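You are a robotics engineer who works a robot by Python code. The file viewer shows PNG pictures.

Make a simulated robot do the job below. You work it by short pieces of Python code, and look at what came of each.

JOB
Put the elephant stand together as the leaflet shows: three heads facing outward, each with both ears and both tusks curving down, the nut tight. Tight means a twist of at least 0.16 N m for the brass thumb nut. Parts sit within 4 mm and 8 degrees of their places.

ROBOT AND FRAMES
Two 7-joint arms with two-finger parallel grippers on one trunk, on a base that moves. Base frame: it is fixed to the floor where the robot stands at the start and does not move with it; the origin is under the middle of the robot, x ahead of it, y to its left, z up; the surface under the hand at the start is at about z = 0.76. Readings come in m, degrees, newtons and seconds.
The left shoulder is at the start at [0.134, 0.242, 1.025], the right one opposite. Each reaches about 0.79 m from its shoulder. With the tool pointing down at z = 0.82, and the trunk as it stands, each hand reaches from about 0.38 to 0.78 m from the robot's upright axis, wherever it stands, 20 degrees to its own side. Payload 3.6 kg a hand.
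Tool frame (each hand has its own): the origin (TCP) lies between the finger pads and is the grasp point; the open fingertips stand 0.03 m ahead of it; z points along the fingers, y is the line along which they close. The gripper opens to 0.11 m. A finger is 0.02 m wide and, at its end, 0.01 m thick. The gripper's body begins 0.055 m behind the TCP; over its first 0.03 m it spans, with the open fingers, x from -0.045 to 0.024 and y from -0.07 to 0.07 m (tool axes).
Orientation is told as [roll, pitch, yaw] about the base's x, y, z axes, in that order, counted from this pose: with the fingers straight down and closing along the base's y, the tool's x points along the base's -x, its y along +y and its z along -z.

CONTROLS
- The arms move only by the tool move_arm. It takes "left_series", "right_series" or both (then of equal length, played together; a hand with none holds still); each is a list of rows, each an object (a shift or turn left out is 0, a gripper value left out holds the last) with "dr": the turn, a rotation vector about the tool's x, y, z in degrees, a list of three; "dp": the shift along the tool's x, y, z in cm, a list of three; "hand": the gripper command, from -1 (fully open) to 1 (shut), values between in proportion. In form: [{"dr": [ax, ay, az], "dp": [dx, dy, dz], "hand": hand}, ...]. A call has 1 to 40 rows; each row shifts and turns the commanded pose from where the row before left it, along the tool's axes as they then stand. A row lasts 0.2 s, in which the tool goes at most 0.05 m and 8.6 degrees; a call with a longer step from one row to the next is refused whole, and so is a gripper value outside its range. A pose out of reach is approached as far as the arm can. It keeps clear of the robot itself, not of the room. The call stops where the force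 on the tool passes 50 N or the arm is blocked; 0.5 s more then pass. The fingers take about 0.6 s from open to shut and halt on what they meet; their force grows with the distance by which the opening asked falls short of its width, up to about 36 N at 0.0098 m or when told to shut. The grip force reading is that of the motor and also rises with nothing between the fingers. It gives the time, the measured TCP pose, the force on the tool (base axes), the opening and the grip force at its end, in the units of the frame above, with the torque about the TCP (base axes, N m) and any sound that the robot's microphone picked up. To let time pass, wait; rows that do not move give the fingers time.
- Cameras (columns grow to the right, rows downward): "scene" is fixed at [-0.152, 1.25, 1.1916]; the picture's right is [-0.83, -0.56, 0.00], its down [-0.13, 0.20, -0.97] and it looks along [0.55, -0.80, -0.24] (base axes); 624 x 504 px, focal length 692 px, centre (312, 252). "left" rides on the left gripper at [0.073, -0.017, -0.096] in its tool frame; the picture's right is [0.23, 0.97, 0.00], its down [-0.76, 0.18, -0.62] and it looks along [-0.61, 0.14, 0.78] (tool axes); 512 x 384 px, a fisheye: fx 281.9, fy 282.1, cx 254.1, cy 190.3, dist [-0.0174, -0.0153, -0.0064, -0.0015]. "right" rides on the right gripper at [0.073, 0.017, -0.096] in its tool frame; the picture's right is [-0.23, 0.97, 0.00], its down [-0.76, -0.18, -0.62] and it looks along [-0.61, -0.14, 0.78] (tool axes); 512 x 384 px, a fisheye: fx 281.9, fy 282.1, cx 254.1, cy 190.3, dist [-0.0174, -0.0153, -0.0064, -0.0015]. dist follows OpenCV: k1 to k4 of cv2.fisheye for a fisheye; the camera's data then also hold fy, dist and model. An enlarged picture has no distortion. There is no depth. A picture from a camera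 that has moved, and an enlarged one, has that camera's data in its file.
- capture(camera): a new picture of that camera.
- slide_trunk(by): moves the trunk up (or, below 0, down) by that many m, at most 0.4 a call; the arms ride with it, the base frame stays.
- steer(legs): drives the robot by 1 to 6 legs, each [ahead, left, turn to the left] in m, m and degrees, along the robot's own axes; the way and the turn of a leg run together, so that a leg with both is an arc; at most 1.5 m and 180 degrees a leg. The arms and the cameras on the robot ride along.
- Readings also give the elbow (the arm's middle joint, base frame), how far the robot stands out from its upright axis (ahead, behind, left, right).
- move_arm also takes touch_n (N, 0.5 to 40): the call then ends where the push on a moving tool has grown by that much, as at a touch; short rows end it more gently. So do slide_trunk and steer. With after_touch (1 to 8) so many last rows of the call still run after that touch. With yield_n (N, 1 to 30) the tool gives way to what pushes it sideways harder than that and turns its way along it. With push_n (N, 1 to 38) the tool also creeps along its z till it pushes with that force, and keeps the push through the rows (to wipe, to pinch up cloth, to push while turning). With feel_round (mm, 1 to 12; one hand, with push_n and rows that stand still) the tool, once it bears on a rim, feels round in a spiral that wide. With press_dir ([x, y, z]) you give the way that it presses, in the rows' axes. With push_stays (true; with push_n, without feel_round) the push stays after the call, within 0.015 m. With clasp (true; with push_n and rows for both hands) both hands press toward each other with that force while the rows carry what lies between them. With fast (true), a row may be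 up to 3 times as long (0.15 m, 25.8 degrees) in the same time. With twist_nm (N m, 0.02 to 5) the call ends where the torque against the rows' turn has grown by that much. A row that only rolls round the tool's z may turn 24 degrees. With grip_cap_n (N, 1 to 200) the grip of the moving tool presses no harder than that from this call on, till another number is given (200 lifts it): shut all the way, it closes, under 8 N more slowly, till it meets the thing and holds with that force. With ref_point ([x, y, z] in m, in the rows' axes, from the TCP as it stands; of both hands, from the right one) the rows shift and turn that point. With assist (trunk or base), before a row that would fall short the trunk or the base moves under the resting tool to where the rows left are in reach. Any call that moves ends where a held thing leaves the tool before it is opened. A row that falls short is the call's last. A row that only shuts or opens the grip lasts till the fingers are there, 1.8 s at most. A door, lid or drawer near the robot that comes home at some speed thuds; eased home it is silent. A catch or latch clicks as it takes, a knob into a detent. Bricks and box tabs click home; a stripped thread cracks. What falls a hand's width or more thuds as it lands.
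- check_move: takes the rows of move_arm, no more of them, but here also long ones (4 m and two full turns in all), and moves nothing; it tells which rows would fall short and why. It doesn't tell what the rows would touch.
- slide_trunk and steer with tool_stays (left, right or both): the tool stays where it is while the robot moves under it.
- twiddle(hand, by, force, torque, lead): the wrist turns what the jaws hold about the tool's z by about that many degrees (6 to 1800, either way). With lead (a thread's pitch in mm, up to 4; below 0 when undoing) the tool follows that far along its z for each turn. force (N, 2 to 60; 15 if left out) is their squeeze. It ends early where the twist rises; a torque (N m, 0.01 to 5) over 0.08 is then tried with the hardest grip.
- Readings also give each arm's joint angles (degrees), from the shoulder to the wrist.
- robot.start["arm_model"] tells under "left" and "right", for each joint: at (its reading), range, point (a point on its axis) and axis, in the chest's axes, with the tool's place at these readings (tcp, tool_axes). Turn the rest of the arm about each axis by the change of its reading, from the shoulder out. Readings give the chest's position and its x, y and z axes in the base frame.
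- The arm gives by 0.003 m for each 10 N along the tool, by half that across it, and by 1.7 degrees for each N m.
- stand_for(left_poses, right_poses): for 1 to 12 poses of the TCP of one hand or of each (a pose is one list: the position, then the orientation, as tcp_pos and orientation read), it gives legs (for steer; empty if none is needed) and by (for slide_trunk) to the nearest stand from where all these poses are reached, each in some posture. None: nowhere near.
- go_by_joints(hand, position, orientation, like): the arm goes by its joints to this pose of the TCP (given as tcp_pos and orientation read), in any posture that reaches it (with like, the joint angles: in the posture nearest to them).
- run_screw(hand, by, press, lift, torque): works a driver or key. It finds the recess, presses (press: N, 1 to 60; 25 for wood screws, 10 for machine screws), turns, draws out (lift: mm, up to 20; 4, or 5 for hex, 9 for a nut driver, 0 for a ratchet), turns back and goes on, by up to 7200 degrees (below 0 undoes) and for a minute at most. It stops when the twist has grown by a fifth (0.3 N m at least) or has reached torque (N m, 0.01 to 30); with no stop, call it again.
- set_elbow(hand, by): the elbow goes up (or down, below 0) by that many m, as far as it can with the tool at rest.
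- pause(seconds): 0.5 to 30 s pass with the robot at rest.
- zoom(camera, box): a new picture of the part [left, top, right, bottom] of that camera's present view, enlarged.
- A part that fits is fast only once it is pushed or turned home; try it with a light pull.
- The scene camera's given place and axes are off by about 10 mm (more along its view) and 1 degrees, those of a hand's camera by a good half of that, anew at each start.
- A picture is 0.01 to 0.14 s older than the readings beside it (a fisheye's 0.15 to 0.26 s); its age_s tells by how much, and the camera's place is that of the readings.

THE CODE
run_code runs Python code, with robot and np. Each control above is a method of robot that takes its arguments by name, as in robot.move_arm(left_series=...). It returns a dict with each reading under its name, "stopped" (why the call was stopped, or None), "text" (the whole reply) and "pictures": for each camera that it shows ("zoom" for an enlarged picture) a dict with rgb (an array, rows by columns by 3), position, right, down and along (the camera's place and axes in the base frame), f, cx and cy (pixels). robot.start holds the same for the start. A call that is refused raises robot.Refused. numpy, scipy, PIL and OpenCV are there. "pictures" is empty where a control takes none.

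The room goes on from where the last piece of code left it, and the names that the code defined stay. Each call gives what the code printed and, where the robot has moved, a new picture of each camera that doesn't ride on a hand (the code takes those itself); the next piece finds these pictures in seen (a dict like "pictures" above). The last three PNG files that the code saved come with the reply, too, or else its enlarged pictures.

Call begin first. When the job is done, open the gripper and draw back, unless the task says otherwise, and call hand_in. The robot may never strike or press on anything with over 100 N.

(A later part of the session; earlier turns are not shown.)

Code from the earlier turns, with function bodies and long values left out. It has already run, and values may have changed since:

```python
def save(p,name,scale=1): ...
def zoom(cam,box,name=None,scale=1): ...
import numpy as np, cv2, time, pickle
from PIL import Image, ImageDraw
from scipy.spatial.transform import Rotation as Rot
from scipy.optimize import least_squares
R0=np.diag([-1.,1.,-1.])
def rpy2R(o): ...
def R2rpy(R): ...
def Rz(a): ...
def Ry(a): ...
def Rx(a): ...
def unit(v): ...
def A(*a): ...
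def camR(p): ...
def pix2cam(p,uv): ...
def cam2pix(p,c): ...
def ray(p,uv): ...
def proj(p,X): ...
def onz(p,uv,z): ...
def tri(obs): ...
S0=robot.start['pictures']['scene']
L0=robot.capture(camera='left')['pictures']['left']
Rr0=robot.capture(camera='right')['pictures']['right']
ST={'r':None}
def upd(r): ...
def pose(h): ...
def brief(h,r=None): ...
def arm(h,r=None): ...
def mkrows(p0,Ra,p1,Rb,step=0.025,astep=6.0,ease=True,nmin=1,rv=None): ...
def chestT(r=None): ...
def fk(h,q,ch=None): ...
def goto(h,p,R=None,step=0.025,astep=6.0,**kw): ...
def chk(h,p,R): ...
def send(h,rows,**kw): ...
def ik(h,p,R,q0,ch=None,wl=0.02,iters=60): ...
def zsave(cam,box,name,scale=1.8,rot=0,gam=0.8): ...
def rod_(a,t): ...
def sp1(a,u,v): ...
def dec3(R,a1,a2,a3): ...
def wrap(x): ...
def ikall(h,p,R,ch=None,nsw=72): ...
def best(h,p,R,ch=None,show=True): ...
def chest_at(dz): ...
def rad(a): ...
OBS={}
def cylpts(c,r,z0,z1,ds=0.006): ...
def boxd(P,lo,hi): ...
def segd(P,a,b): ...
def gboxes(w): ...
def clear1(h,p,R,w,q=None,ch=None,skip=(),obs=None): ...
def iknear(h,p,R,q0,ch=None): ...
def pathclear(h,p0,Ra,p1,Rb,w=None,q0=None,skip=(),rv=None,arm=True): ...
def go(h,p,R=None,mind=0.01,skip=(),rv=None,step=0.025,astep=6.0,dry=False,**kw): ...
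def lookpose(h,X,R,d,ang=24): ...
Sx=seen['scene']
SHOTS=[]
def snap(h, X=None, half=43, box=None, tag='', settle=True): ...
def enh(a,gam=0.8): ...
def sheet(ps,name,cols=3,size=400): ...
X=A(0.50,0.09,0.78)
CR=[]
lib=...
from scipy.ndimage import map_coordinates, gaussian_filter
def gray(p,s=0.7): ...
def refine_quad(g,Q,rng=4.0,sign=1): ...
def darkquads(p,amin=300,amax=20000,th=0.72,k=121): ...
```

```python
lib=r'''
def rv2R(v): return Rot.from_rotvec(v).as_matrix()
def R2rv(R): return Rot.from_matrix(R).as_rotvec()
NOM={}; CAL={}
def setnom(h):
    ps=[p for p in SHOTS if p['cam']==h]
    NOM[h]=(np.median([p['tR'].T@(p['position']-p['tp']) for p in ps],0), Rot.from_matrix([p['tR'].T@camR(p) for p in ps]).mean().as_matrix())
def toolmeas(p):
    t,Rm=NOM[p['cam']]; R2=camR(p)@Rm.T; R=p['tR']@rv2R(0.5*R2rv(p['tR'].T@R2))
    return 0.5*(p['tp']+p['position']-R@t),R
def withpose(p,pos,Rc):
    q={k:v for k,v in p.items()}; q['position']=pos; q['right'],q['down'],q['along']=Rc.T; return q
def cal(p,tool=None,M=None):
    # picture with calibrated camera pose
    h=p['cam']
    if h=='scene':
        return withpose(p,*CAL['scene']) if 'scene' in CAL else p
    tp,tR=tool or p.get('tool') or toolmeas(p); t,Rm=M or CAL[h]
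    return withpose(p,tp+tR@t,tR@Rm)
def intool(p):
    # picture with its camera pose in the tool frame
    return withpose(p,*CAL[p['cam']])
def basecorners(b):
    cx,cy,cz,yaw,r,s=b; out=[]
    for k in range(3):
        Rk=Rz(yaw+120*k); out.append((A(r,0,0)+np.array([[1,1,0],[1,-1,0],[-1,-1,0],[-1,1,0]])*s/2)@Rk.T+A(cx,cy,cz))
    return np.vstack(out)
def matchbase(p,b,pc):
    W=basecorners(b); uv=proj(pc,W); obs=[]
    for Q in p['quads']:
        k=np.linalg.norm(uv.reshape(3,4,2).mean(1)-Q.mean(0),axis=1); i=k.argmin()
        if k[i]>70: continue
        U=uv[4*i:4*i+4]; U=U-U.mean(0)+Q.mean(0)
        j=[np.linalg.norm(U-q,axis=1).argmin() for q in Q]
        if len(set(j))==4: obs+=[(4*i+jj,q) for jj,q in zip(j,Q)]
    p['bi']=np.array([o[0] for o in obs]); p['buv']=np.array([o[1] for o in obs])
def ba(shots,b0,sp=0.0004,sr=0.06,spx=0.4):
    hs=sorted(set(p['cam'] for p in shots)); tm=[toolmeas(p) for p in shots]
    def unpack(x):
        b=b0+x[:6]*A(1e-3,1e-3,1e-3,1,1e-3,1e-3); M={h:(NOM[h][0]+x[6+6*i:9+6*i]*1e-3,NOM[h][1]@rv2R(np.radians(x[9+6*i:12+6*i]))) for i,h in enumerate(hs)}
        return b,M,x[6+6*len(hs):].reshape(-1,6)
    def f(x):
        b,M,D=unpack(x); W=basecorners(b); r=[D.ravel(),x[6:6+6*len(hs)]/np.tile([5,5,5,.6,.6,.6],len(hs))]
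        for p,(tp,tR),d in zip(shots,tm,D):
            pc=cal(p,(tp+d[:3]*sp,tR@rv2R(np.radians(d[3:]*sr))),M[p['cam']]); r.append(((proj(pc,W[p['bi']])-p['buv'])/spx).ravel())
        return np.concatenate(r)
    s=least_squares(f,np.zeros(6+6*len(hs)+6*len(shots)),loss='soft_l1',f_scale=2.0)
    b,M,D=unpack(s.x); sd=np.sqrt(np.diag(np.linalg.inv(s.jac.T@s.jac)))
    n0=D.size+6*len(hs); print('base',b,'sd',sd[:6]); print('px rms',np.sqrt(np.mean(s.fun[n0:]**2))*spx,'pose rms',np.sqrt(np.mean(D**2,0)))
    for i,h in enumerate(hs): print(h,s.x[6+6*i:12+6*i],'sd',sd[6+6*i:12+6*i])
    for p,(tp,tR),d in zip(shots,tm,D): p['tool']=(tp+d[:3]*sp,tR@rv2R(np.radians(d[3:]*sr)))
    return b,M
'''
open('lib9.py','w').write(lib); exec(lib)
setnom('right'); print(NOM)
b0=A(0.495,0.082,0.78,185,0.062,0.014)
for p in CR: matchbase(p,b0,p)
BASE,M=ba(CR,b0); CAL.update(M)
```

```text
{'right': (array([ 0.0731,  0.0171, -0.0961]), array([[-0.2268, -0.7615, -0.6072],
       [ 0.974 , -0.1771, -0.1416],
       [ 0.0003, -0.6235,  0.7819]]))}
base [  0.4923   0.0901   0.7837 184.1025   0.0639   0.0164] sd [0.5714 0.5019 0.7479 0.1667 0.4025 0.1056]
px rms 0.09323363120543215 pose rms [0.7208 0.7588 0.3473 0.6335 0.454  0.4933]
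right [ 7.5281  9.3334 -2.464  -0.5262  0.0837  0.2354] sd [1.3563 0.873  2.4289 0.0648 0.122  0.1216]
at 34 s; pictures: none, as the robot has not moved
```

```python
OBS['rod']=cylpts(BASE[:2],0.005,0.78,1.045)
go('right',[0.38,-0.15,1.15],[0,0,0],mind=0.03)
r=upd(robot.steer(legs=[[0.0,0.07,0],[0.07,0.0,9]])); print(r['text'])
```

```text
clock: 38.7
left_tcp_pos: [0.4314, 0.4656, 1.1699]
left_orientation: [-0.1, -0.1, 8.8]
left_wrist_force: [0.2, 0.4, -0.3]
left_wrist_torque: [0.04, -0.02, -0.01]
left_gripper_width: 0.1102
left_grasp_force: 0.0
left_joint angles: [-23.7, 121.1, 51.4, 108.2, 158.2, -116.5, 79.5]
left_elbow: [0.1733, 0.5965, 1.3225]
right_tcp_pos: [0.466, -0.0131, 1.1498]
right_orientation: [-0.2, -0.2, 9.2]
right_wrist_force: [0.2, 0.0, -0.2]
right_wrist_torque: [0.02, 0.01, -0.03]
right_gripper_width: 0.11
right_grasp_force: 0.1
right_joint angles: [131.1, 40.9, -95.4, 118.7, -98.3, 113.0, -140.0]
right_elbow: [0.4244, -0.2978, 1.3146]
trunk travel left (down, up): [-0.296, 0.467]
robot x, y, heading: [0.0709, 0.076, 9.0]
stands out: [0.47, 0.325, 0.574, 0.487]
chest position: [0.1226, 0.0823, 1.1827]
chest axes: [[0.9763, 0.1549, -0.151], [-0.1567, 0.9877, 0.0], [0.1491, 0.0236, 0.9885]]
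at 39 s; pictures: scene
```

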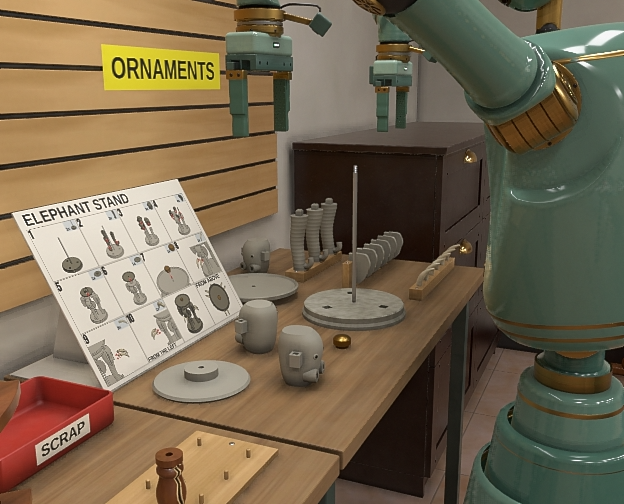

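```python
X=A(*BASE[:3]); C2=[]
for o,d in [((10,0,-40),0.44),((15,-10,-90),0.45),((15,-15,-135),0.46),((10,-20,-180),0.47),((0,-25,-225),0.47),((-10,-15,-260),0.45)]:
    try:
        # orientation: yaw first, then lean about the base axes
        R=Rx(o[0])@Ry(o[1])@Rz(o[2])@R0
        go('right',*lookpose('right',X,R,d),mind=0.03)
    except RuntimeError as ex:
        print(o,ex); break
    C2.append(snap('right',X,half=55,tag='cal')); brief('right'); arm('right')
sheet(C2,'a.png')
for p in C2:
    p['quads']=darkquads(p); matchbase(p,BASE,cal(p)); print(len(p['bi']),np.abs(proj(cal(p),basecorners(BASE)[p['bi']])-p['buv']).max())
```

```text
right pos [0.4248 0.115  1.0978] rpy [7.5, 6.3, -39.7] F [-0.2, -0.6, 0.8] T [0.02, 0.0, 0.01] w 0.11 g 0.2 stop None
right q [116.3, 23.1, -86.6, 119.2, -103.4, 97.9, -63.9] elbow [0.4765, -0.2028, 1.2717] chest [0.1231, 0.0837, 1.1822]
right pos [0.4534 0.116  1.1125] rpy [9.7, 15.3, -89.8] F [-0.8, -0.7, 0.1] T [0.01, -0.01, 0.01] w 0.11 g 0.1 stop None
right q [114.8, 25.9, -83.1, 121.6, -114.4, 98.8, -12.4] elbow [0.4764, -0.2183, 1.2621] chest [0.1231, 0.0837, 1.1822]
right pos [0.4997 0.0681 1.1255] rpy [-0.1, 21.3, -137.2] F [-0.1, 0.3, -1.0] T [-0.03, -0.01, -0.01] w 0.11 g 0.0 stop None
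right q [112.9, 34.7, -80.2, 122.2, -120.7, 104.4, 22.5] elbow [0.4649, -0.2649, 1.2497] chest [0.1231, 0.0838, 1.1822]
right pos [0.4886 0.0108 1.1292] rpy [-10.7, 19.6, 176.4] F [-0.3, 0.2, -0.7] T [0.02, 0.01, 0.0] w 0.11 g 0.0 stop None
right q [112.0, 42.5, -76.3, 130.8, -127.1, 115.0, 61.4] elbow [0.4458, -0.3015, 1.2437] chest [0.123, 0.0837, 1.1822]
(0, -25, -225) reach: right hand would fall short: row 10 (row 10: joint 4 at its end (1 is at the shoulder); short by 0.006 m and 2.0 degrees; the last pose is in reach with the trunk moved by -0.05 m; with assist the robot looks for a place from which the rows are in reach)
12 0.9649495998809527
12 4.740708416581128
12 2.303603167739311
12 2.031347006216606
at 51 s; pictures: scene, a.png
```

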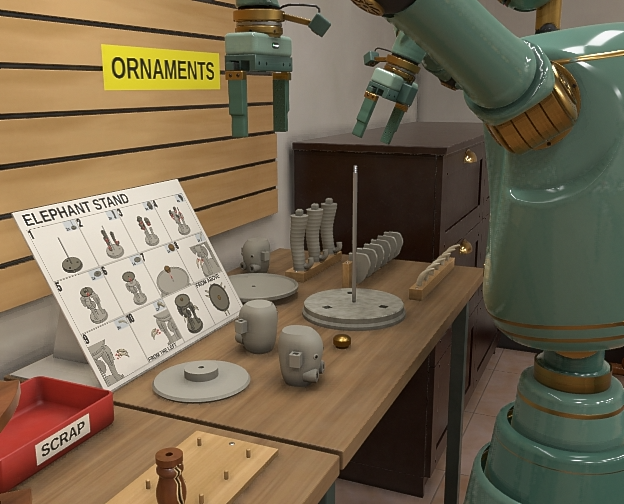

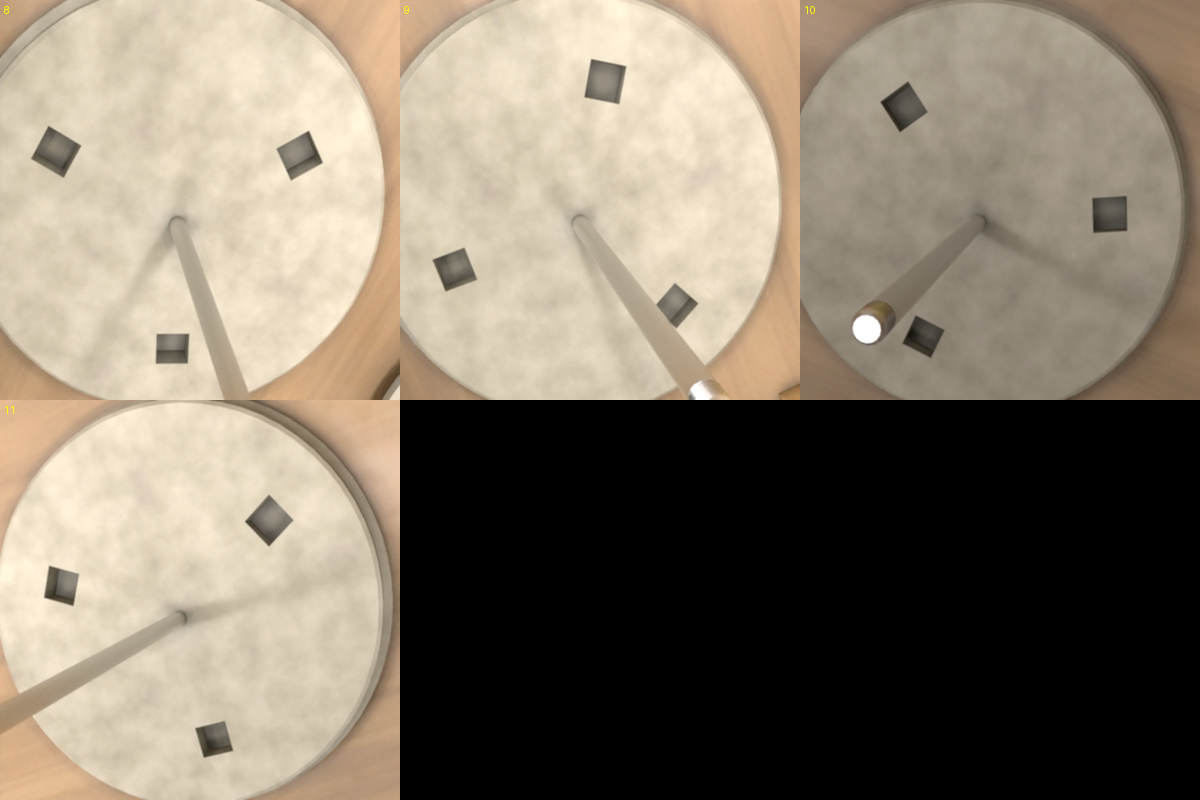

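```python
OBS['tusks']=np.vstack([cylpts((0.42+0.15*(-y),y),0.035,0.76,0.84,0.015) for y in np.linspace(-0.02,-0.3,8)])
OBS['ears']=np.vstack([cylpts((0.57+0.15*(-y),y),0.04,0.76,0.86,0.015) for y in np.linspace(-0.01,-0.3,8)])
OBS['base']=cylpts(BASE[:2],0.1,0.76,0.785,0.012)
def yawto(h,p,yaw0,yaw1,**kw):
    # straight way with the tool upright, the turn taken the given way round
    return go(h,p,rpy2R((0,0,yaw1)),rv=A(0,0,-np.radians(yaw1-yaw0)),**kw)
go('right',[0.50,0.0,1.13],[0,0,-150],mind=0.03)
go('right',[0.45,0.0,1.12],[0,0,-20],mind=0.03)
C3=[]
for p,o in [((0.38,0.06,1.10),(0,0,0)),((0.40,0.09,0.92),(0,0,0)),((0.40,0.09,0.87),(0,-12,0)),((0.41,0.05,0.90),(10,8,10)),((0.41,0.13,0.89),(0,5,-35))]:
    try: go('right',p,o,mind=0.02)
    except RuntimeError as ex: print(o,ex); break
    f=robot.capture(camera='right')['pictures']['right']; uv=proj(f,basecorners(BASE)); lo=uv.min(0)-15; hi=uv.max(0)+15
    C3.append(snap('right',box=[lo[0],max(lo[1],0),hi[0],hi[1]],tag='cal')); brief('right'); arm('right')
sheet(C3,'a.png')
for p in C3:
    p['quads']=darkquads(p,k=201); matchbase(p,BASE,cal(p)); print(len(p['bi']),np.abs(proj(cal(p),basecorners(BASE)[p['bi']])-p['buv']).max())
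```

```text
right pos [0.3793 0.059  1.0993] rpy [-0.1, 0.2, -0.4] F [0.2, -0.5, 0.5] T [0.01, 0.04, -0.02] w 0.11 g 0.0 stop None
right q [121.0, 25.8, -86.8, 129.2, -99.6, 105.7, -100.6] elbow [0.4662, -0.2165, 1.2929] chest [0.1231, 0.0836, 1.1822]
right pos [0.4013 0.0914 0.9219] rpy [-0.1, 0.2, 0.1] F [0.3, -0.1, 0.1] T [-0.02, 0.03, 0.01] w 0.11 g 0.0 stop None
right q [102.0, 17.9, -106.8, 123.5, -122.3, 89.5, -91.6] elbow [0.4978, -0.1722, 1.1893] chest [0.1231, 0.0837, 1.1822]
(0, -12, 0) clearance (np.float64(0.010676080621357716), 'tusks', 'f-', np.float64(1.0))
12 1.8102275418830942
12 3.7836984851941935
at 63 s; pictures: scene, a.png
```

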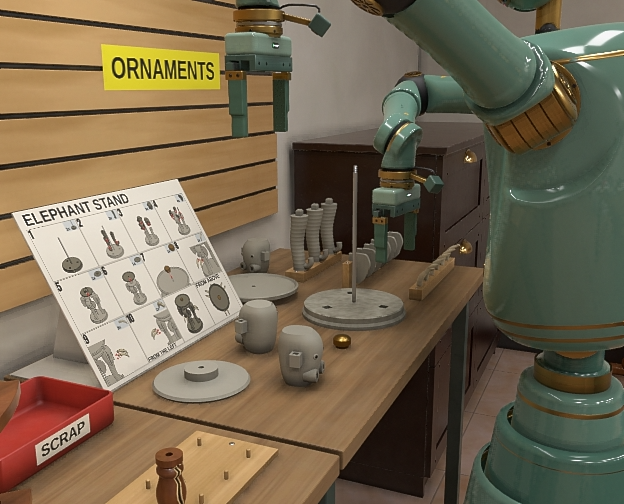

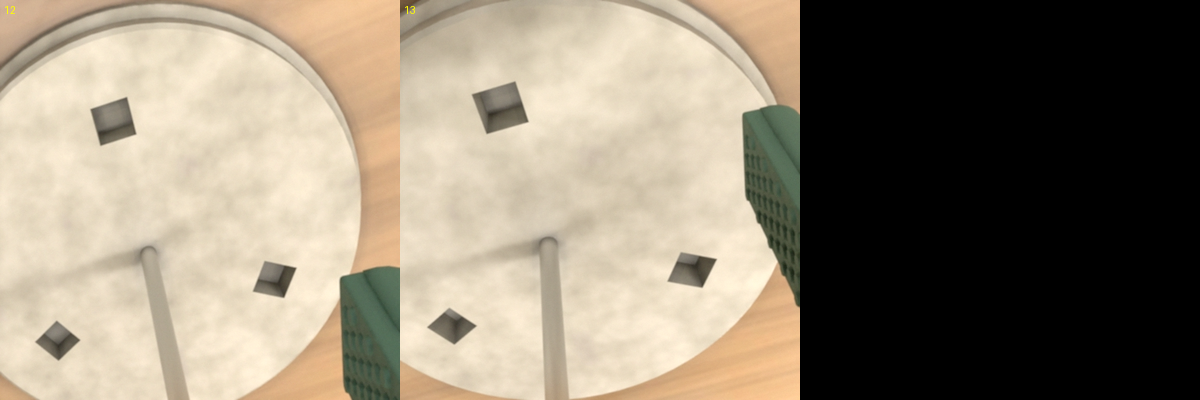

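```python
def basesnap(h,tag='cal'):
    f=cal({**robot.capture(camera=h)['pictures'][h],'cam':h},pose(h)); uv=proj(f,basecorners(BASE)); lo=np.maximum(uv.min(0)-15,0); hi=np.minimum(uv.max(0)+15,[512,384])
    p=snap(h,box=[lo[0],lo[1],hi[0],hi[1]],tag=tag); p['quads']=darkquads(p,k=201); matchbase(p,BASE,cal(p))
    if len(p['bi']): print('corners',len(p['bi']),'max err px',np.abs(proj(cal(p),basecorners(BASE)[p['bi']])-p['buv']).max())
    return p
for p,o in [((0.40,0.10,0.885),(0,-14,0)),((0.41,0.07,0.91),(10,10,10)),((0.415,0.14,0.89),(0,5,-35))]:
    try: go('right',p,o,mind=0.015)
    except RuntimeError as ex: print(o,ex); continue
    C3.append(basesnap('right')); brief('right')
sheet(C3,'a.png')
p=C2[1]; keep=np.linalg.norm(p['buv']-A(354,390),axis=1)>50; p['bi']=p['bi'][keep]; p['buv']=p['buv'][keep]; print(keep.sum())
setnom('right'); print(NOM)
BASE,M=ba(CR+C2+C3,BASE); CAL.update(M)
```

```text
corners 12 max err px 4.513432754995932
right pos [0.3986 0.0997 0.8838] rpy [0.1, -14.0, 0.0] F [-0.3, 0.6, -0.5] T [0.02, 0.0, 0.02] w 0.11 g 0.1 stop None
(10, 10, 10) clearance (np.float64(0.002527995465249566), 'rod', 'wrist2', np.float64(1.0))
(0, 5, -35) clearance (np.float64(0.003894013529488094), 'rod', 'wrist2', np.float64(1.0))
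8
{'right': (array([ 0.0726,  0.0167, -0.0962]), array([[-0.2266, -0.7615, -0.6072],
       [ 0.974 , -0.1771, -0.1413],
       [ 0.0001, -0.6234,  0.7819]]))}
base [  0.4923   0.09     0.7839 184.1894   0.0641   0.0164] sd [0.2436 0.2141 0.6394 0.1251 0.1285 0.0367]
px rms 0.10125415368304558 pose rms [0.6966 0.671  0.7074 0.525  0.5054 0.5424]
right [ 7.7731  9.4686 -3.9879 -0.4716  0.1279  0.1742] sd [0.4746 0.5596 0.9562 0.0427 0.0897 0.0971]
at 65 s; pictures: scene, a.png
```

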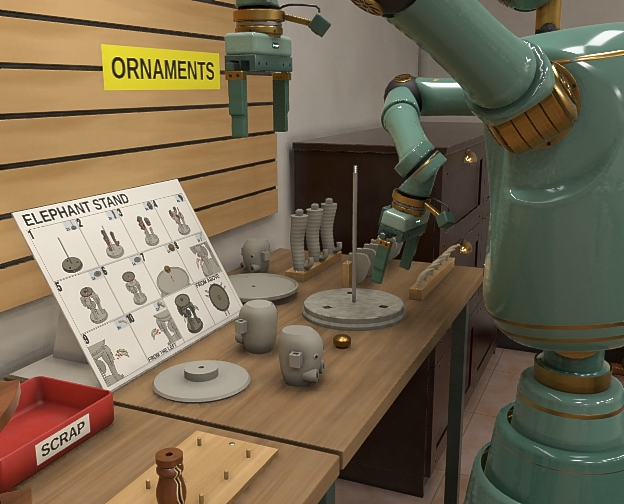

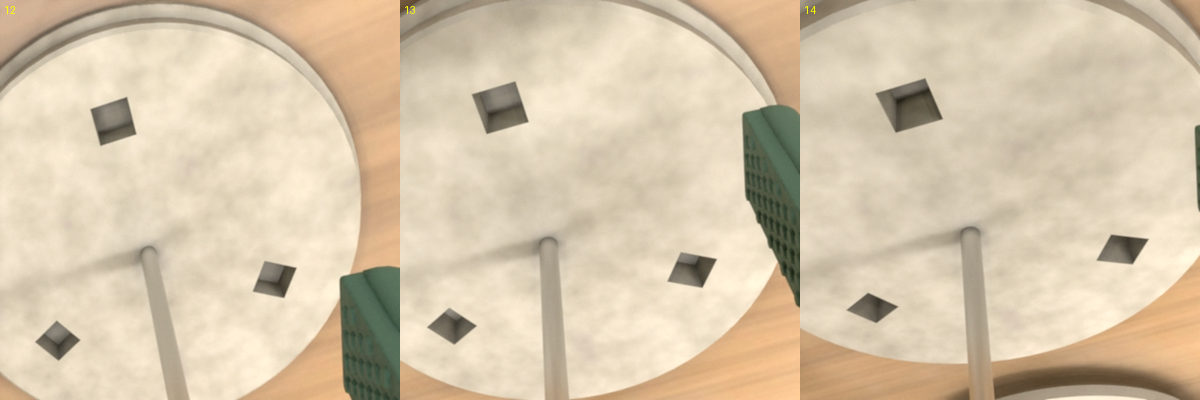

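```python
lib=r'''
def show(p,name,scale=1.8,lines=(),pts=(),gam=0.8,pc=None,grid=True):
    im=Image.fromarray(enh(p['rgb'],gam)); im=im.resize((int(im.width*scale),int(im.height*scale)),Image.LANCZOS); d=ImageDraw.Draw(im)
    pc=pc or (cal(p) if (lines or len(pts)) else p)
    for L in lines:
        col=(255,0,0)
        if isinstance(L,tuple): L,col=L
        uv=(proj(pc,np.asarray(L))+0.5)*scale-0.5
        if np.all(np.isfinite(uv)) and np.abs(uv).max()<1e5: d.line([tuple(x) for x in uv],fill=col,width=1)
    for X in pts:
        u,v=(proj(pc,X)+0.5)*scale-0.5; d.line([u-5,v,u+5,v],fill=(0,255,255)); d.line([u,v-5,u,v+5],fill=(0,255,255))
    d.text((4,4),'id %s'%p.get('id',''),fill=(255,255,0))
    p['scale']=scale
    if name: im.save(name)
    return im
def px(i,u,v):
    p=SHOTS[i]; s=p.get('scale',1.8); return cal(p),(A(u,v)+0.5)/s-0.5
def pxt(i,u,v):
    p=SHOTS[i]; s=p.get('scale',1.8); return intool(p),(A(u,v)+0.5)/s-0.5
def look(h,X,r,name=None,**kw):
    # zoom on a ball of radius r round X
    upd(robot.pause(seconds=0.5))
    f={**robot.capture(camera=h)['pictures'][h],'cam':h}; f=cal(f,pose(h)) if h!='scene' else cal(f)
    uv=proj(f,X); half=max(r/np.linalg.norm(X-f['position'])*f['f'],20); W,H=(624,504) if h=='scene' else (512,384)
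    half=min(half,H/2); u=np.clip(uv[0],half,W-half); v=np.clip(uv[1],half,H-half)
    p=snap(h,box=[u-half,v-half,u+half,v+half],settle=False)
    if name: show(p,name,**kw)
    return p
def circ(c,r,n=48,R=np.eye(3)):
    a=np.linspace(0,2*np.pi,n+1); return np.asarray(c)+np.c_[r*np.cos(a),r*np.sin(a),0*a]@R.T
def sq(c,yaw,sx,sy=None):
    sy=sy or sx; return np.asarray(c)+(np.array([[1,1,0],[1,-1,0],[-1,-1,0],[-1,1,0],[1,1,0]])*A(sx/2,sy/2,0))@Rz(yaw).T
'''
open('lib10.py','w').write(lib); exec(lib)
go('right',[0.38,0.06,0.95],[0,-10,0],mind=0.015)
go('right',[0.40,-0.08,1.03],[0,0,5],mind=0.015)
go('right',[0.61,-0.10,1.04],[0,0,9],mind=0.015); brief('right'); arm('right')
save(robot.capture(camera='right')['pictures']['right'],'a.png',1.7)
p=look('right',A(0.70,-0.09,0.86),0.13,'b.png')
```

```text
Traceback (most recent call last):
  File "code21", line 36, in <module>
    go('right',[0.38,0.06,0.95],[0,-10,0],mind=0.015)
    ~~^^^^^^^^^^^^^^^^^^^^^^^^^^^^^^^^^^^^^^^^^^^^^^^
RuntimeError: reach: right hand would fall short: row 4, 5, 6 (row 4: the arm would meet the robot's body; short by 0.016 m and 1.0 degrees; the last pose is in reach with the trunk moved by 0.05 m; with assist the robot looks for a place from which the rows are in reach)
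at 65 s; pictures: scene
```

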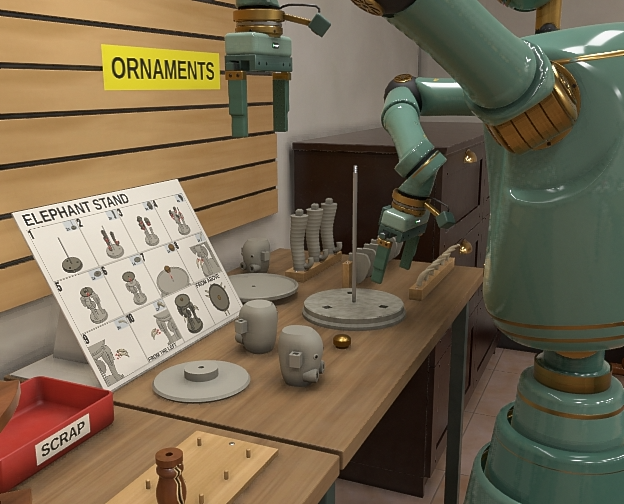

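```python
go('right',[0.40,0.07,0.92],[0,-3,0],mind=0.008)
go('right',[0.42,-0.08,1.03],[0,0,5],mind=0.008)
go('right',[0.61,-0.10,1.04],[0,0,9],mind=0.015); brief('right'); arm('right')
save(robot.capture(camera='right')['pictures']['right'],'a.png',1.7)
p=look('right',A(0.70,-0.09,0.86),0.13,'b.png')
```

```text
right pos [ 0.6097 -0.1009  1.038 ] rpy [-0.2, 0.3, 8.7] F [0.1, -0.5, -0.4] T [-0.03, 0.02, -0.01] w 0.11 g 0.0 stop None
right q [121.5, 46.6, -112.7, 98.5, -106.0, 99.4, -162.4] elbow [0.4308, -0.3208, 1.262] chest [0.1232, 0.0836, 1.1821]
at 71 s; pictures: scene, a.png, b.png
```

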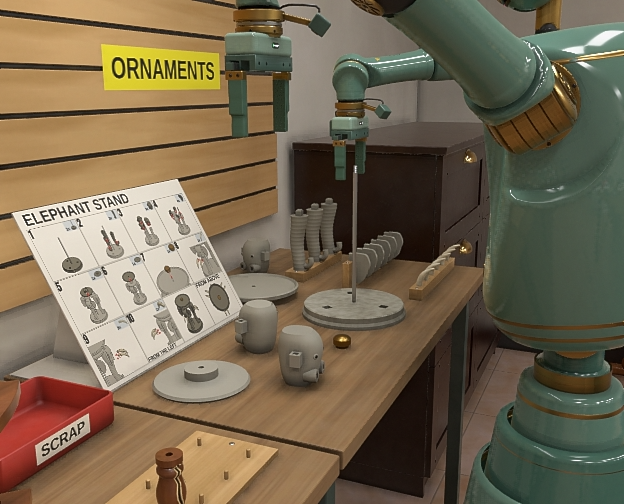

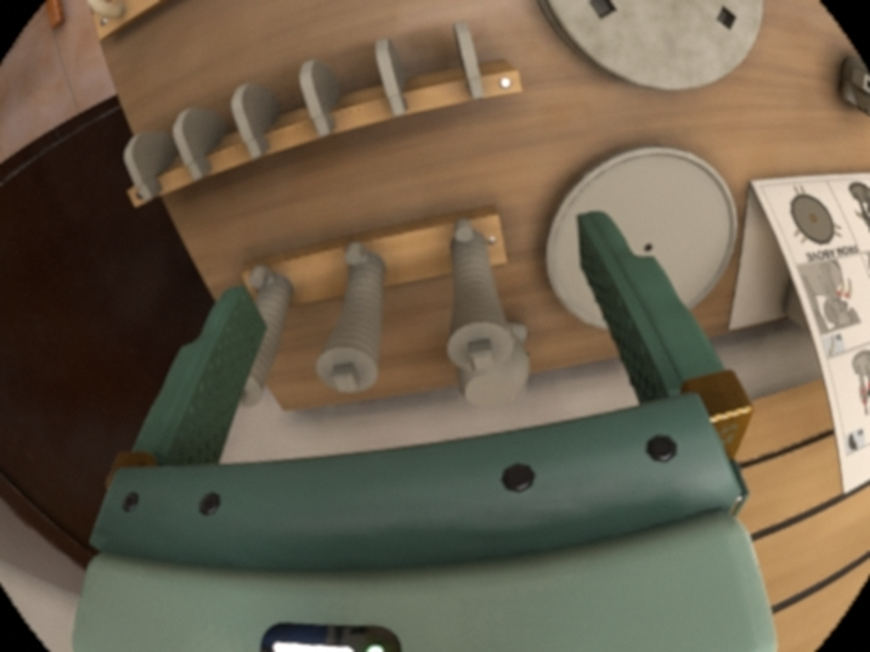

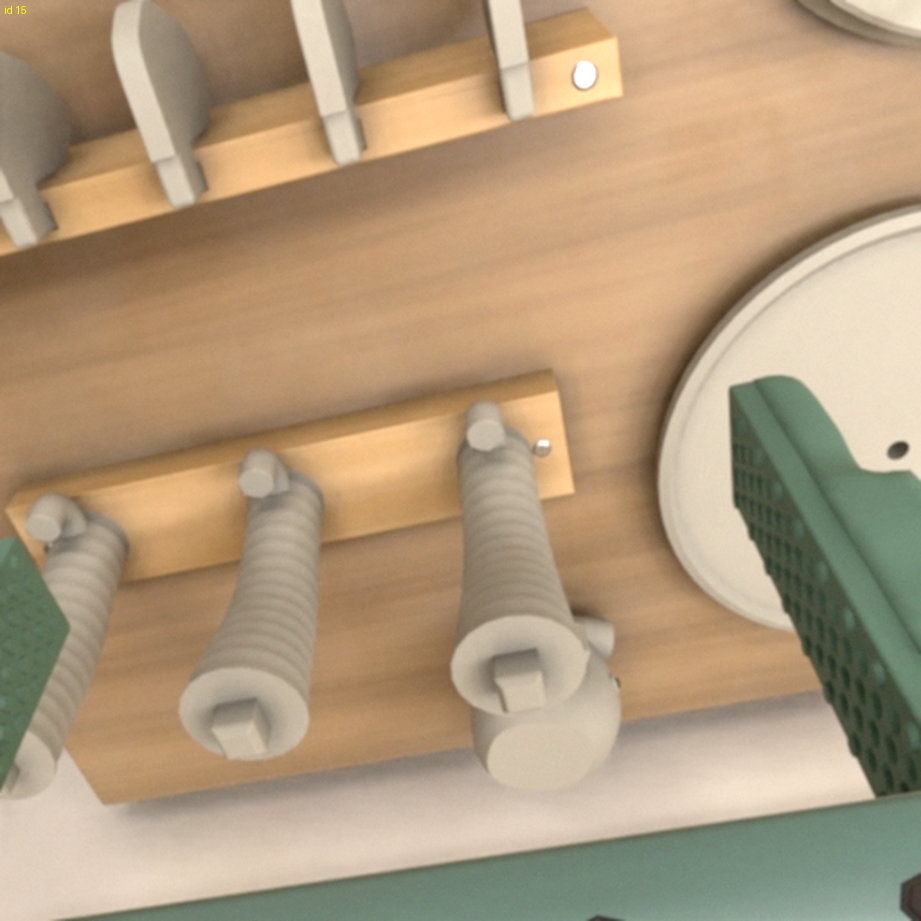

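```python
go('right',[0.71,-0.09,1.04],[0,0,-15],mind=0.015); brief('right'); arm('right')
p=look('right',A(0.73,-0.09,0.88),0.12,'a.png')
go('right',[0.70,-0.16,1.04],[0,0,-90],mind=0.015); brief('right'); arm('right')
save(robot.capture(camera='right')['pictures']['right'],'c.png',1.7)
go('right',[0.70,-0.01,1.04],[0,0,-90],mind=0.015); brief('right'); arm('right')
p=look('right',A(0.73,-0.09,0.88),0.12,'b.png')
```

```text
right pos [ 0.7102 -0.0899  1.0396] rpy [0.2, -0.1, -14.7] F [0.5, 0.8, 0.7] T [0.01, 0.01, -0.04] w 0.11 g 0.1 stop None
right q [115.4, 32.2, -111.7, 66.2, -103.4, 101.5, -157.4] elbow [0.4703, -0.2488, 1.249] chest [0.1234, 0.0837, 1.1821]
right pos [ 0.6992 -0.1585  1.0409] rpy [0.1, -0.1, -90.3] F [-0.9, -1.1, -0.2] T [0.01, 0.02, 0.0] w 0.11 g 0.1 stop None
right q [115.5, 42.4, -109.5, 71.3, -108.8, 104.6, -87.3] elbow [0.4486, -0.3027, 1.2399] chest [0.1232, 0.0836, 1.1821]
right pos [ 0.7006 -0.0102  1.039 ] rpy [0.1, -0.2, -90.2] F [0.0, -0.1, 0.4] T [-0.01, 0.0, 0.04] w 0.11 g 0.0 stop None
right q [112.0, 23.2, -105.7, 63.3, -107.4, 104.5, -75.7] elbow [0.4832, -0.2008, 1.2407] chest [0.1231, 0.0836, 1.1821]
at 80 s; pictures: scene, a.png, c.png, b.png
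```

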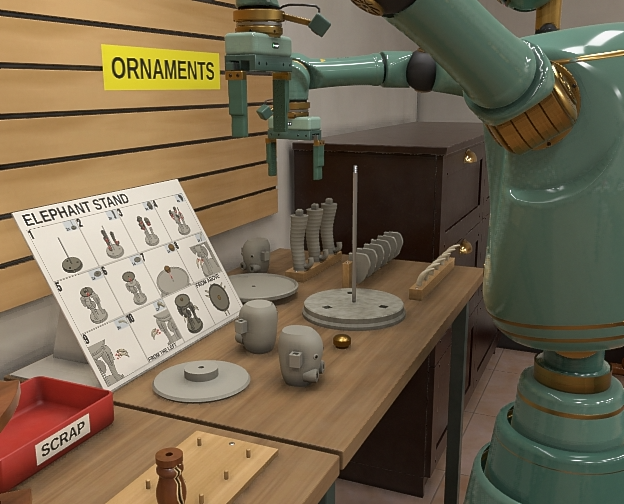

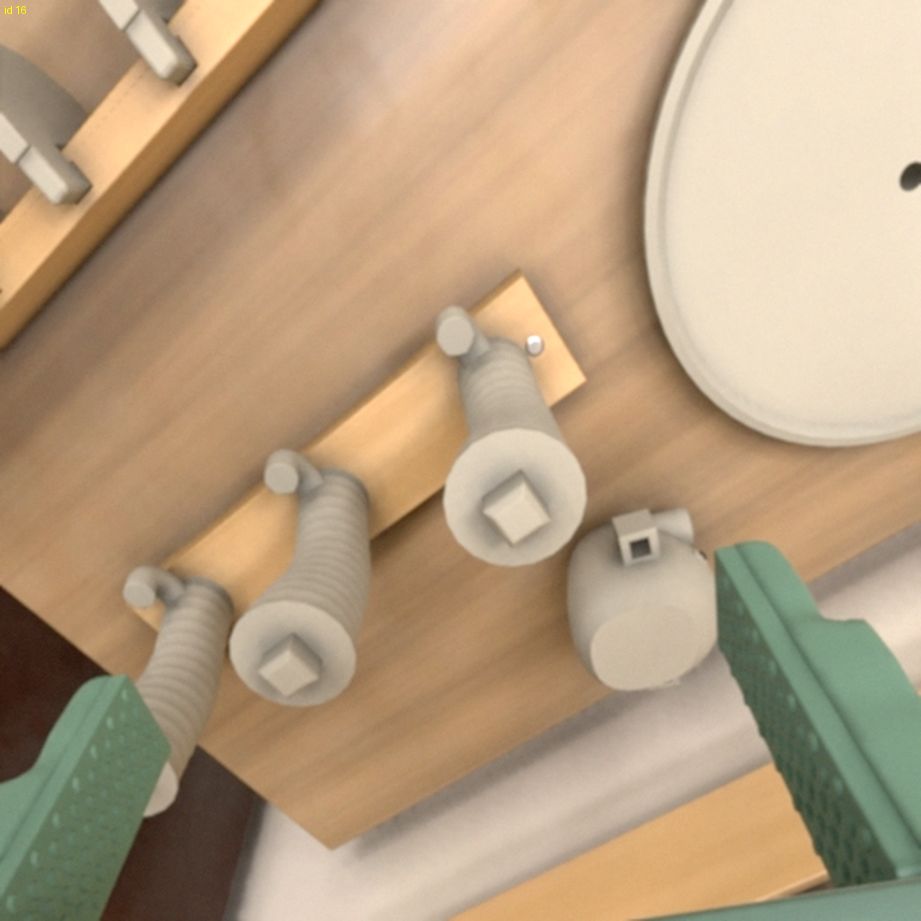

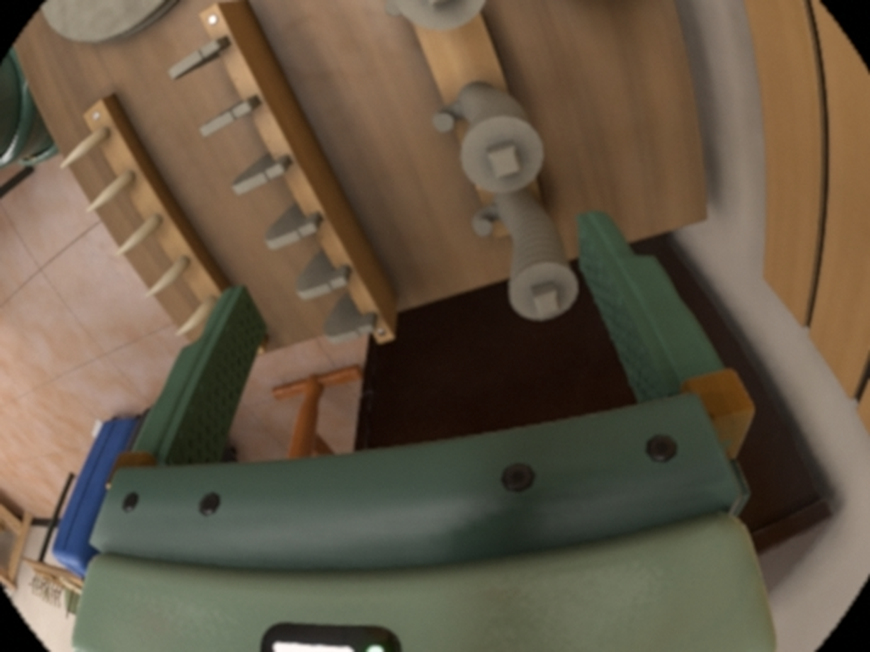

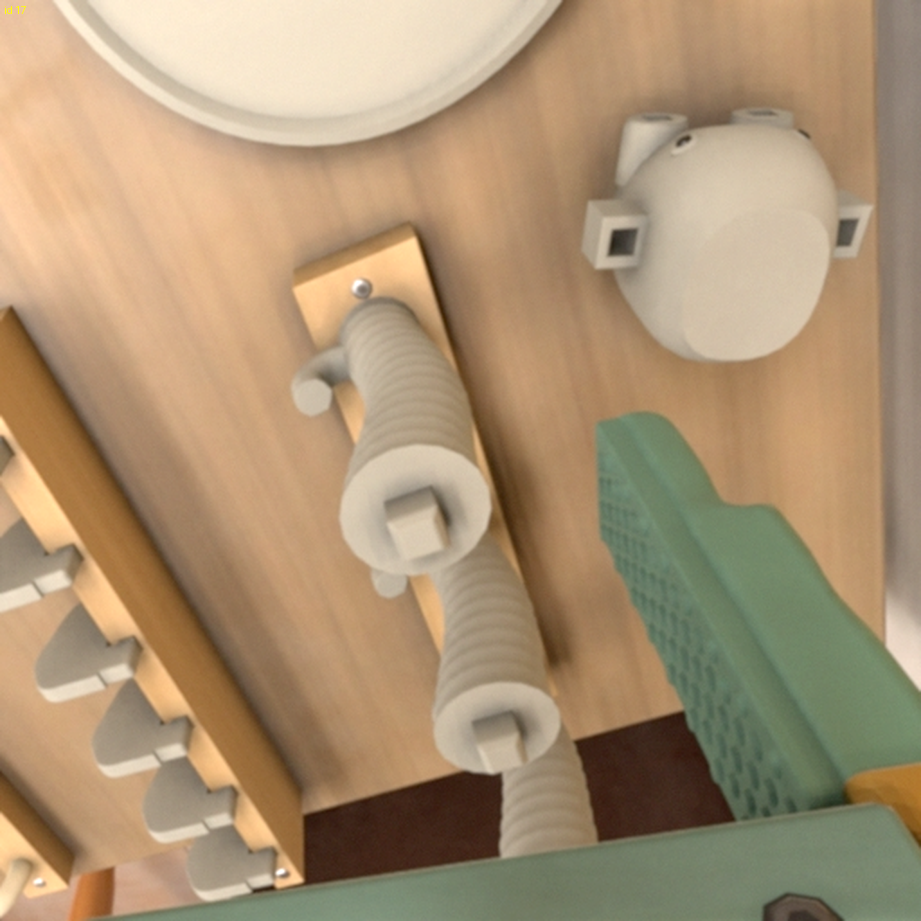

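```python
def T(*a):
    X,e=tri([px(*x) for x in a]); print('   ',X,'err mm',np.round(e*1000,1)); return X
print('leg1'); l1=T((15,520,667),(16,515,496),(17,416,510))
print('leg2'); l2=T((15,245,714),(16,293,653),(17,497,727))
print('screw'); sc1=T((15,543,447),(16,534,345),(17,361,288))
print('rack c'); rc1=T((15,557,390),(16,522,275),(17,293,288)); rc2=T((15,573,492),(16,586,378),(17,417,237))
print('tip1'); t1=T((15,486,432),(16,456,336),(17,313,396))
print('tip2'); t2=T((15,258,481),(16,282,477))
print('tip3'); t3=T((15,44,526),(16,140,594))
print('headC ear'); e1=T((16,640,547),(17,622,243)); print(onz(*px(17,848,232),e1[2]))
print('headC top'); hc=T((15,543,755),(16,647,648),(17,755,285))
print('tray hole'); th=T((15,899,450),(16,911,177))
print('peg top'); pg=T((15,523,692),(16,516,514),(17,419,533))
print('table corner'); T((15,105,803),(16,331,850))
print('rod top'); 
for i in (9,10): show(SHOTS[i],None)
p=SHOTS[10]; uv=A(67,329)*512/400; o,d=ray(cal(p),uv); t=((BASE[:2]-o[:2])@d[:2])/(d[:2]@d[:2]); print(o+t*d)
SZ=snap('scene',box=[225,155,425,335]); show(SZ,'a.png',1.8)
```

```text
leg1
    [ 0.7303 -0.071   0.9112] err mm [0.7 0.7 0.5]
leg2
    [ 0.7442 -0.1603  0.9111] err mm [0.5 0.4 0.6]
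screw
    [ 0.7267 -0.0517  0.7814] err mm [0.3 0.8 0.7]
rack c
    [ 0.7019 -0.0459  0.7809] err mm [0.2 0.3 0.5]
    [ 0.7494 -0.0384  0.7809] err mm [0.4 0.2 0.2]
tip1
    [ 0.7025 -0.0758  0.8112] err mm [0.3 0.9 0.6]
tip2
    [ 0.7165 -0.1646  0.8118] err mm [0.4 0.4]
tip3
    [ 0.731  -0.2543  0.8109] err mm [0.4 0.4]
headC ear
    [ 0.8116 -0.044   0.8196] err mm [0.4 0.4]
[ 0.8821 -0.057   0.8196]
headC top
    [ 0.8451 -0.0574  0.8433] err mm [0.5 0.7 0.3]
tray hole
    [0.7401 0.0946 0.7808] err mm [0.6 0.6]
peg top
    [ 0.7301 -0.0712  0.923 ] err mm [0.5 0.7 0.7]
table corner
    [ 0.9604 -0.3092  0.7562] err mm [0.7 0.7]
rod top
[0.4924 0.0903 1.0582]
at 80 s; pictures: scene, a.png
```

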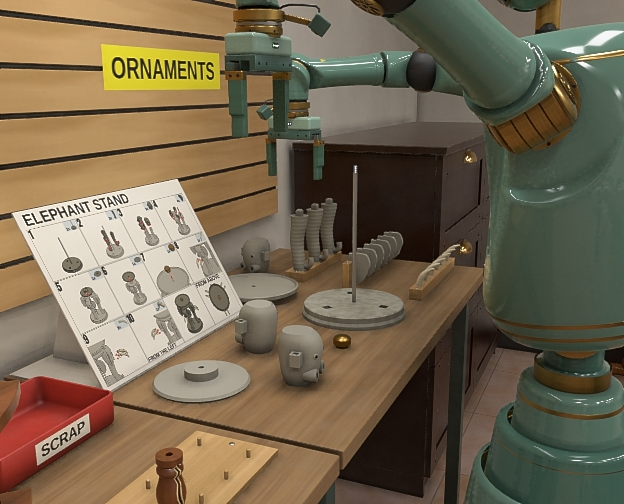

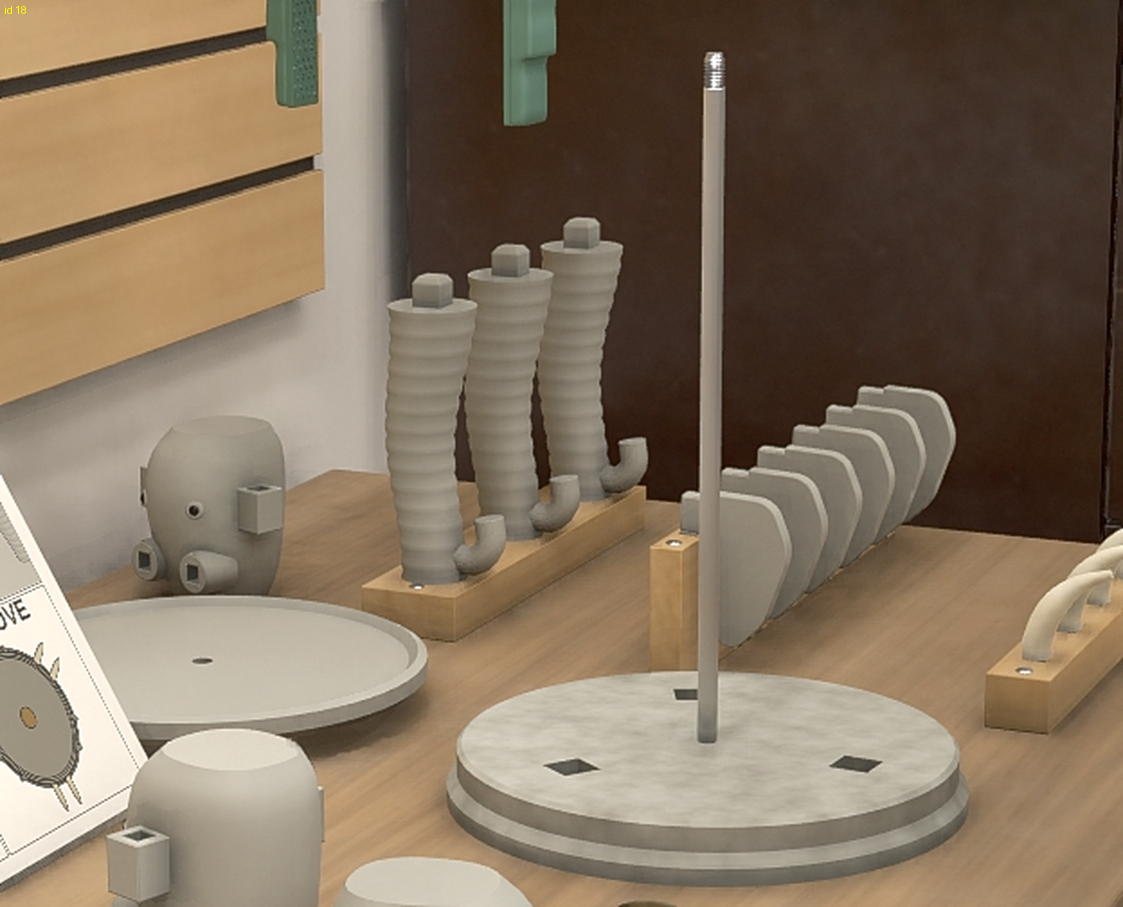

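```python
OBS['rod']=cylpts(BASE[:2],0.0045,0.78,1.060)
HOLE=basecorners(BASE).reshape(3,4,3).mean(1); print(HOLE)
SCP=[(HOLE[0],(855,764)),(HOLE[2],(572,766)),(A(*BASE[:2],1.058),(714,52)),(l1,(432,306)),(l2,(510,275)),(t1,(489,518)),(t2,(565,477)),(t3,(632,439)),(th,(202,660)),(e1,(259,488)),(sc1,(417,586)),(rc1,(454,598)),(rc2,(362,586))]
SCP=[(X,18,uv) for X,uv in SCP]
def scenecal():
    def f(x):
        pos=S0['position']+x[:3]*1e-3; Rc=camR(S0)@rv2R(np.radians(x[3:]))
        return np.r_[np.concatenate([proj(withpose(SHOTS[i],pos,Rc),X)-((A(*uv)+.5)/SHOTS[i]['scale']-.5) for X,i,uv in SCP]),x[:3]/15,x[3:]/1.5]
    s=least_squares(f,np.zeros(6)); print(s.x,np.round(s.fun,1)); CAL['scene']=(S0['position']+s.x[:3]*1e-3,camR(S0)@rv2R(np.radians(s.x[3:])))
scenecal()
Sc=cal({**S0,'cam':'scene'})
for n,uv,z in [('headA top',(297,329),0.843),('headB top',(258.5,303),0.843),('cap',(201,367),0.785),('nut',(342,338),0.775),('leafL',(110,392),0.76),('leafR',(242,308),0.76),('tusk screw',(417,288),0.78)]: print(n,onz(Sc,A(*uv),z))
OBS['legs']=np.vstack([cylpts(l1+(l2-l1)*k,0.022,0.76,0.925,0.012) for k in range(3)])
OBS['headC']=cylpts(hc,0.043,0.76,0.845,0.012)
OBS['tray']=cylpts(th,0.095,0.76,0.79,0.012)
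go('right',[0.62,-0.15,1.04],[0,0,-60],mind=0.015)
go('right',[0.55,-0.13,0.97],[0,0,0],mind=0.015); brief('right'); arm('right')
p=look('right',A(0.60,-0.13,0.83),0.12,'a.png')
save(robot.capture(camera='right')['pictures']['right'],'c.png',1.7)
```

```text
[[0.4284 0.0854 0.7839]
 [0.5283 0.037  0.7839]
 [0.5202 0.1477 0.7839]]
[-4.9267 -0.1987 17.2403  0.0224  1.2501  0.6057] [ 0.4  0.  -0.5  0.9 -0.5 -0.5 -0.1 -0.5  0.  -0.9 -0.1  1.1 -0.9  0.2 -0.4  1.1  1.1 -0.9  0.4 -0.4  0.4 -0.1  0.6 -0.4 -0.3  0.3 -0.3 -0.   1.1  0.   0.8
  0.4]
headA top [0.4089 0.4164 0.843 ]
headB top [0.5381 0.3433 0.843 ]
cap [0.5291 0.5045 0.785 ]
nut [0.4212 0.2578 0.775 ]
leafL [0.622  0.6053 0.76  ]
leafR [0.7044 0.1826 0.76  ]
tusk screw [ 0.4304 -0.0781  0.78  ]
right pos [ 0.5495 -0.1295  0.9694] rpy [-0.3, 0.0, 0.1] F [0.1, 0.3, -0.2] T [-0.01, -0.01, 0.01] w 0.11 g 0.0 stop None
right q [116.5, 57.2, -116.6, 115.1, -112.8, 90.6, -142.8] elbow [0.4021, -0.3685, 1.2278] chest [0.1219, 0.0831, 1.1856]
at 86 s; pictures: scene, a.png, c.png
```

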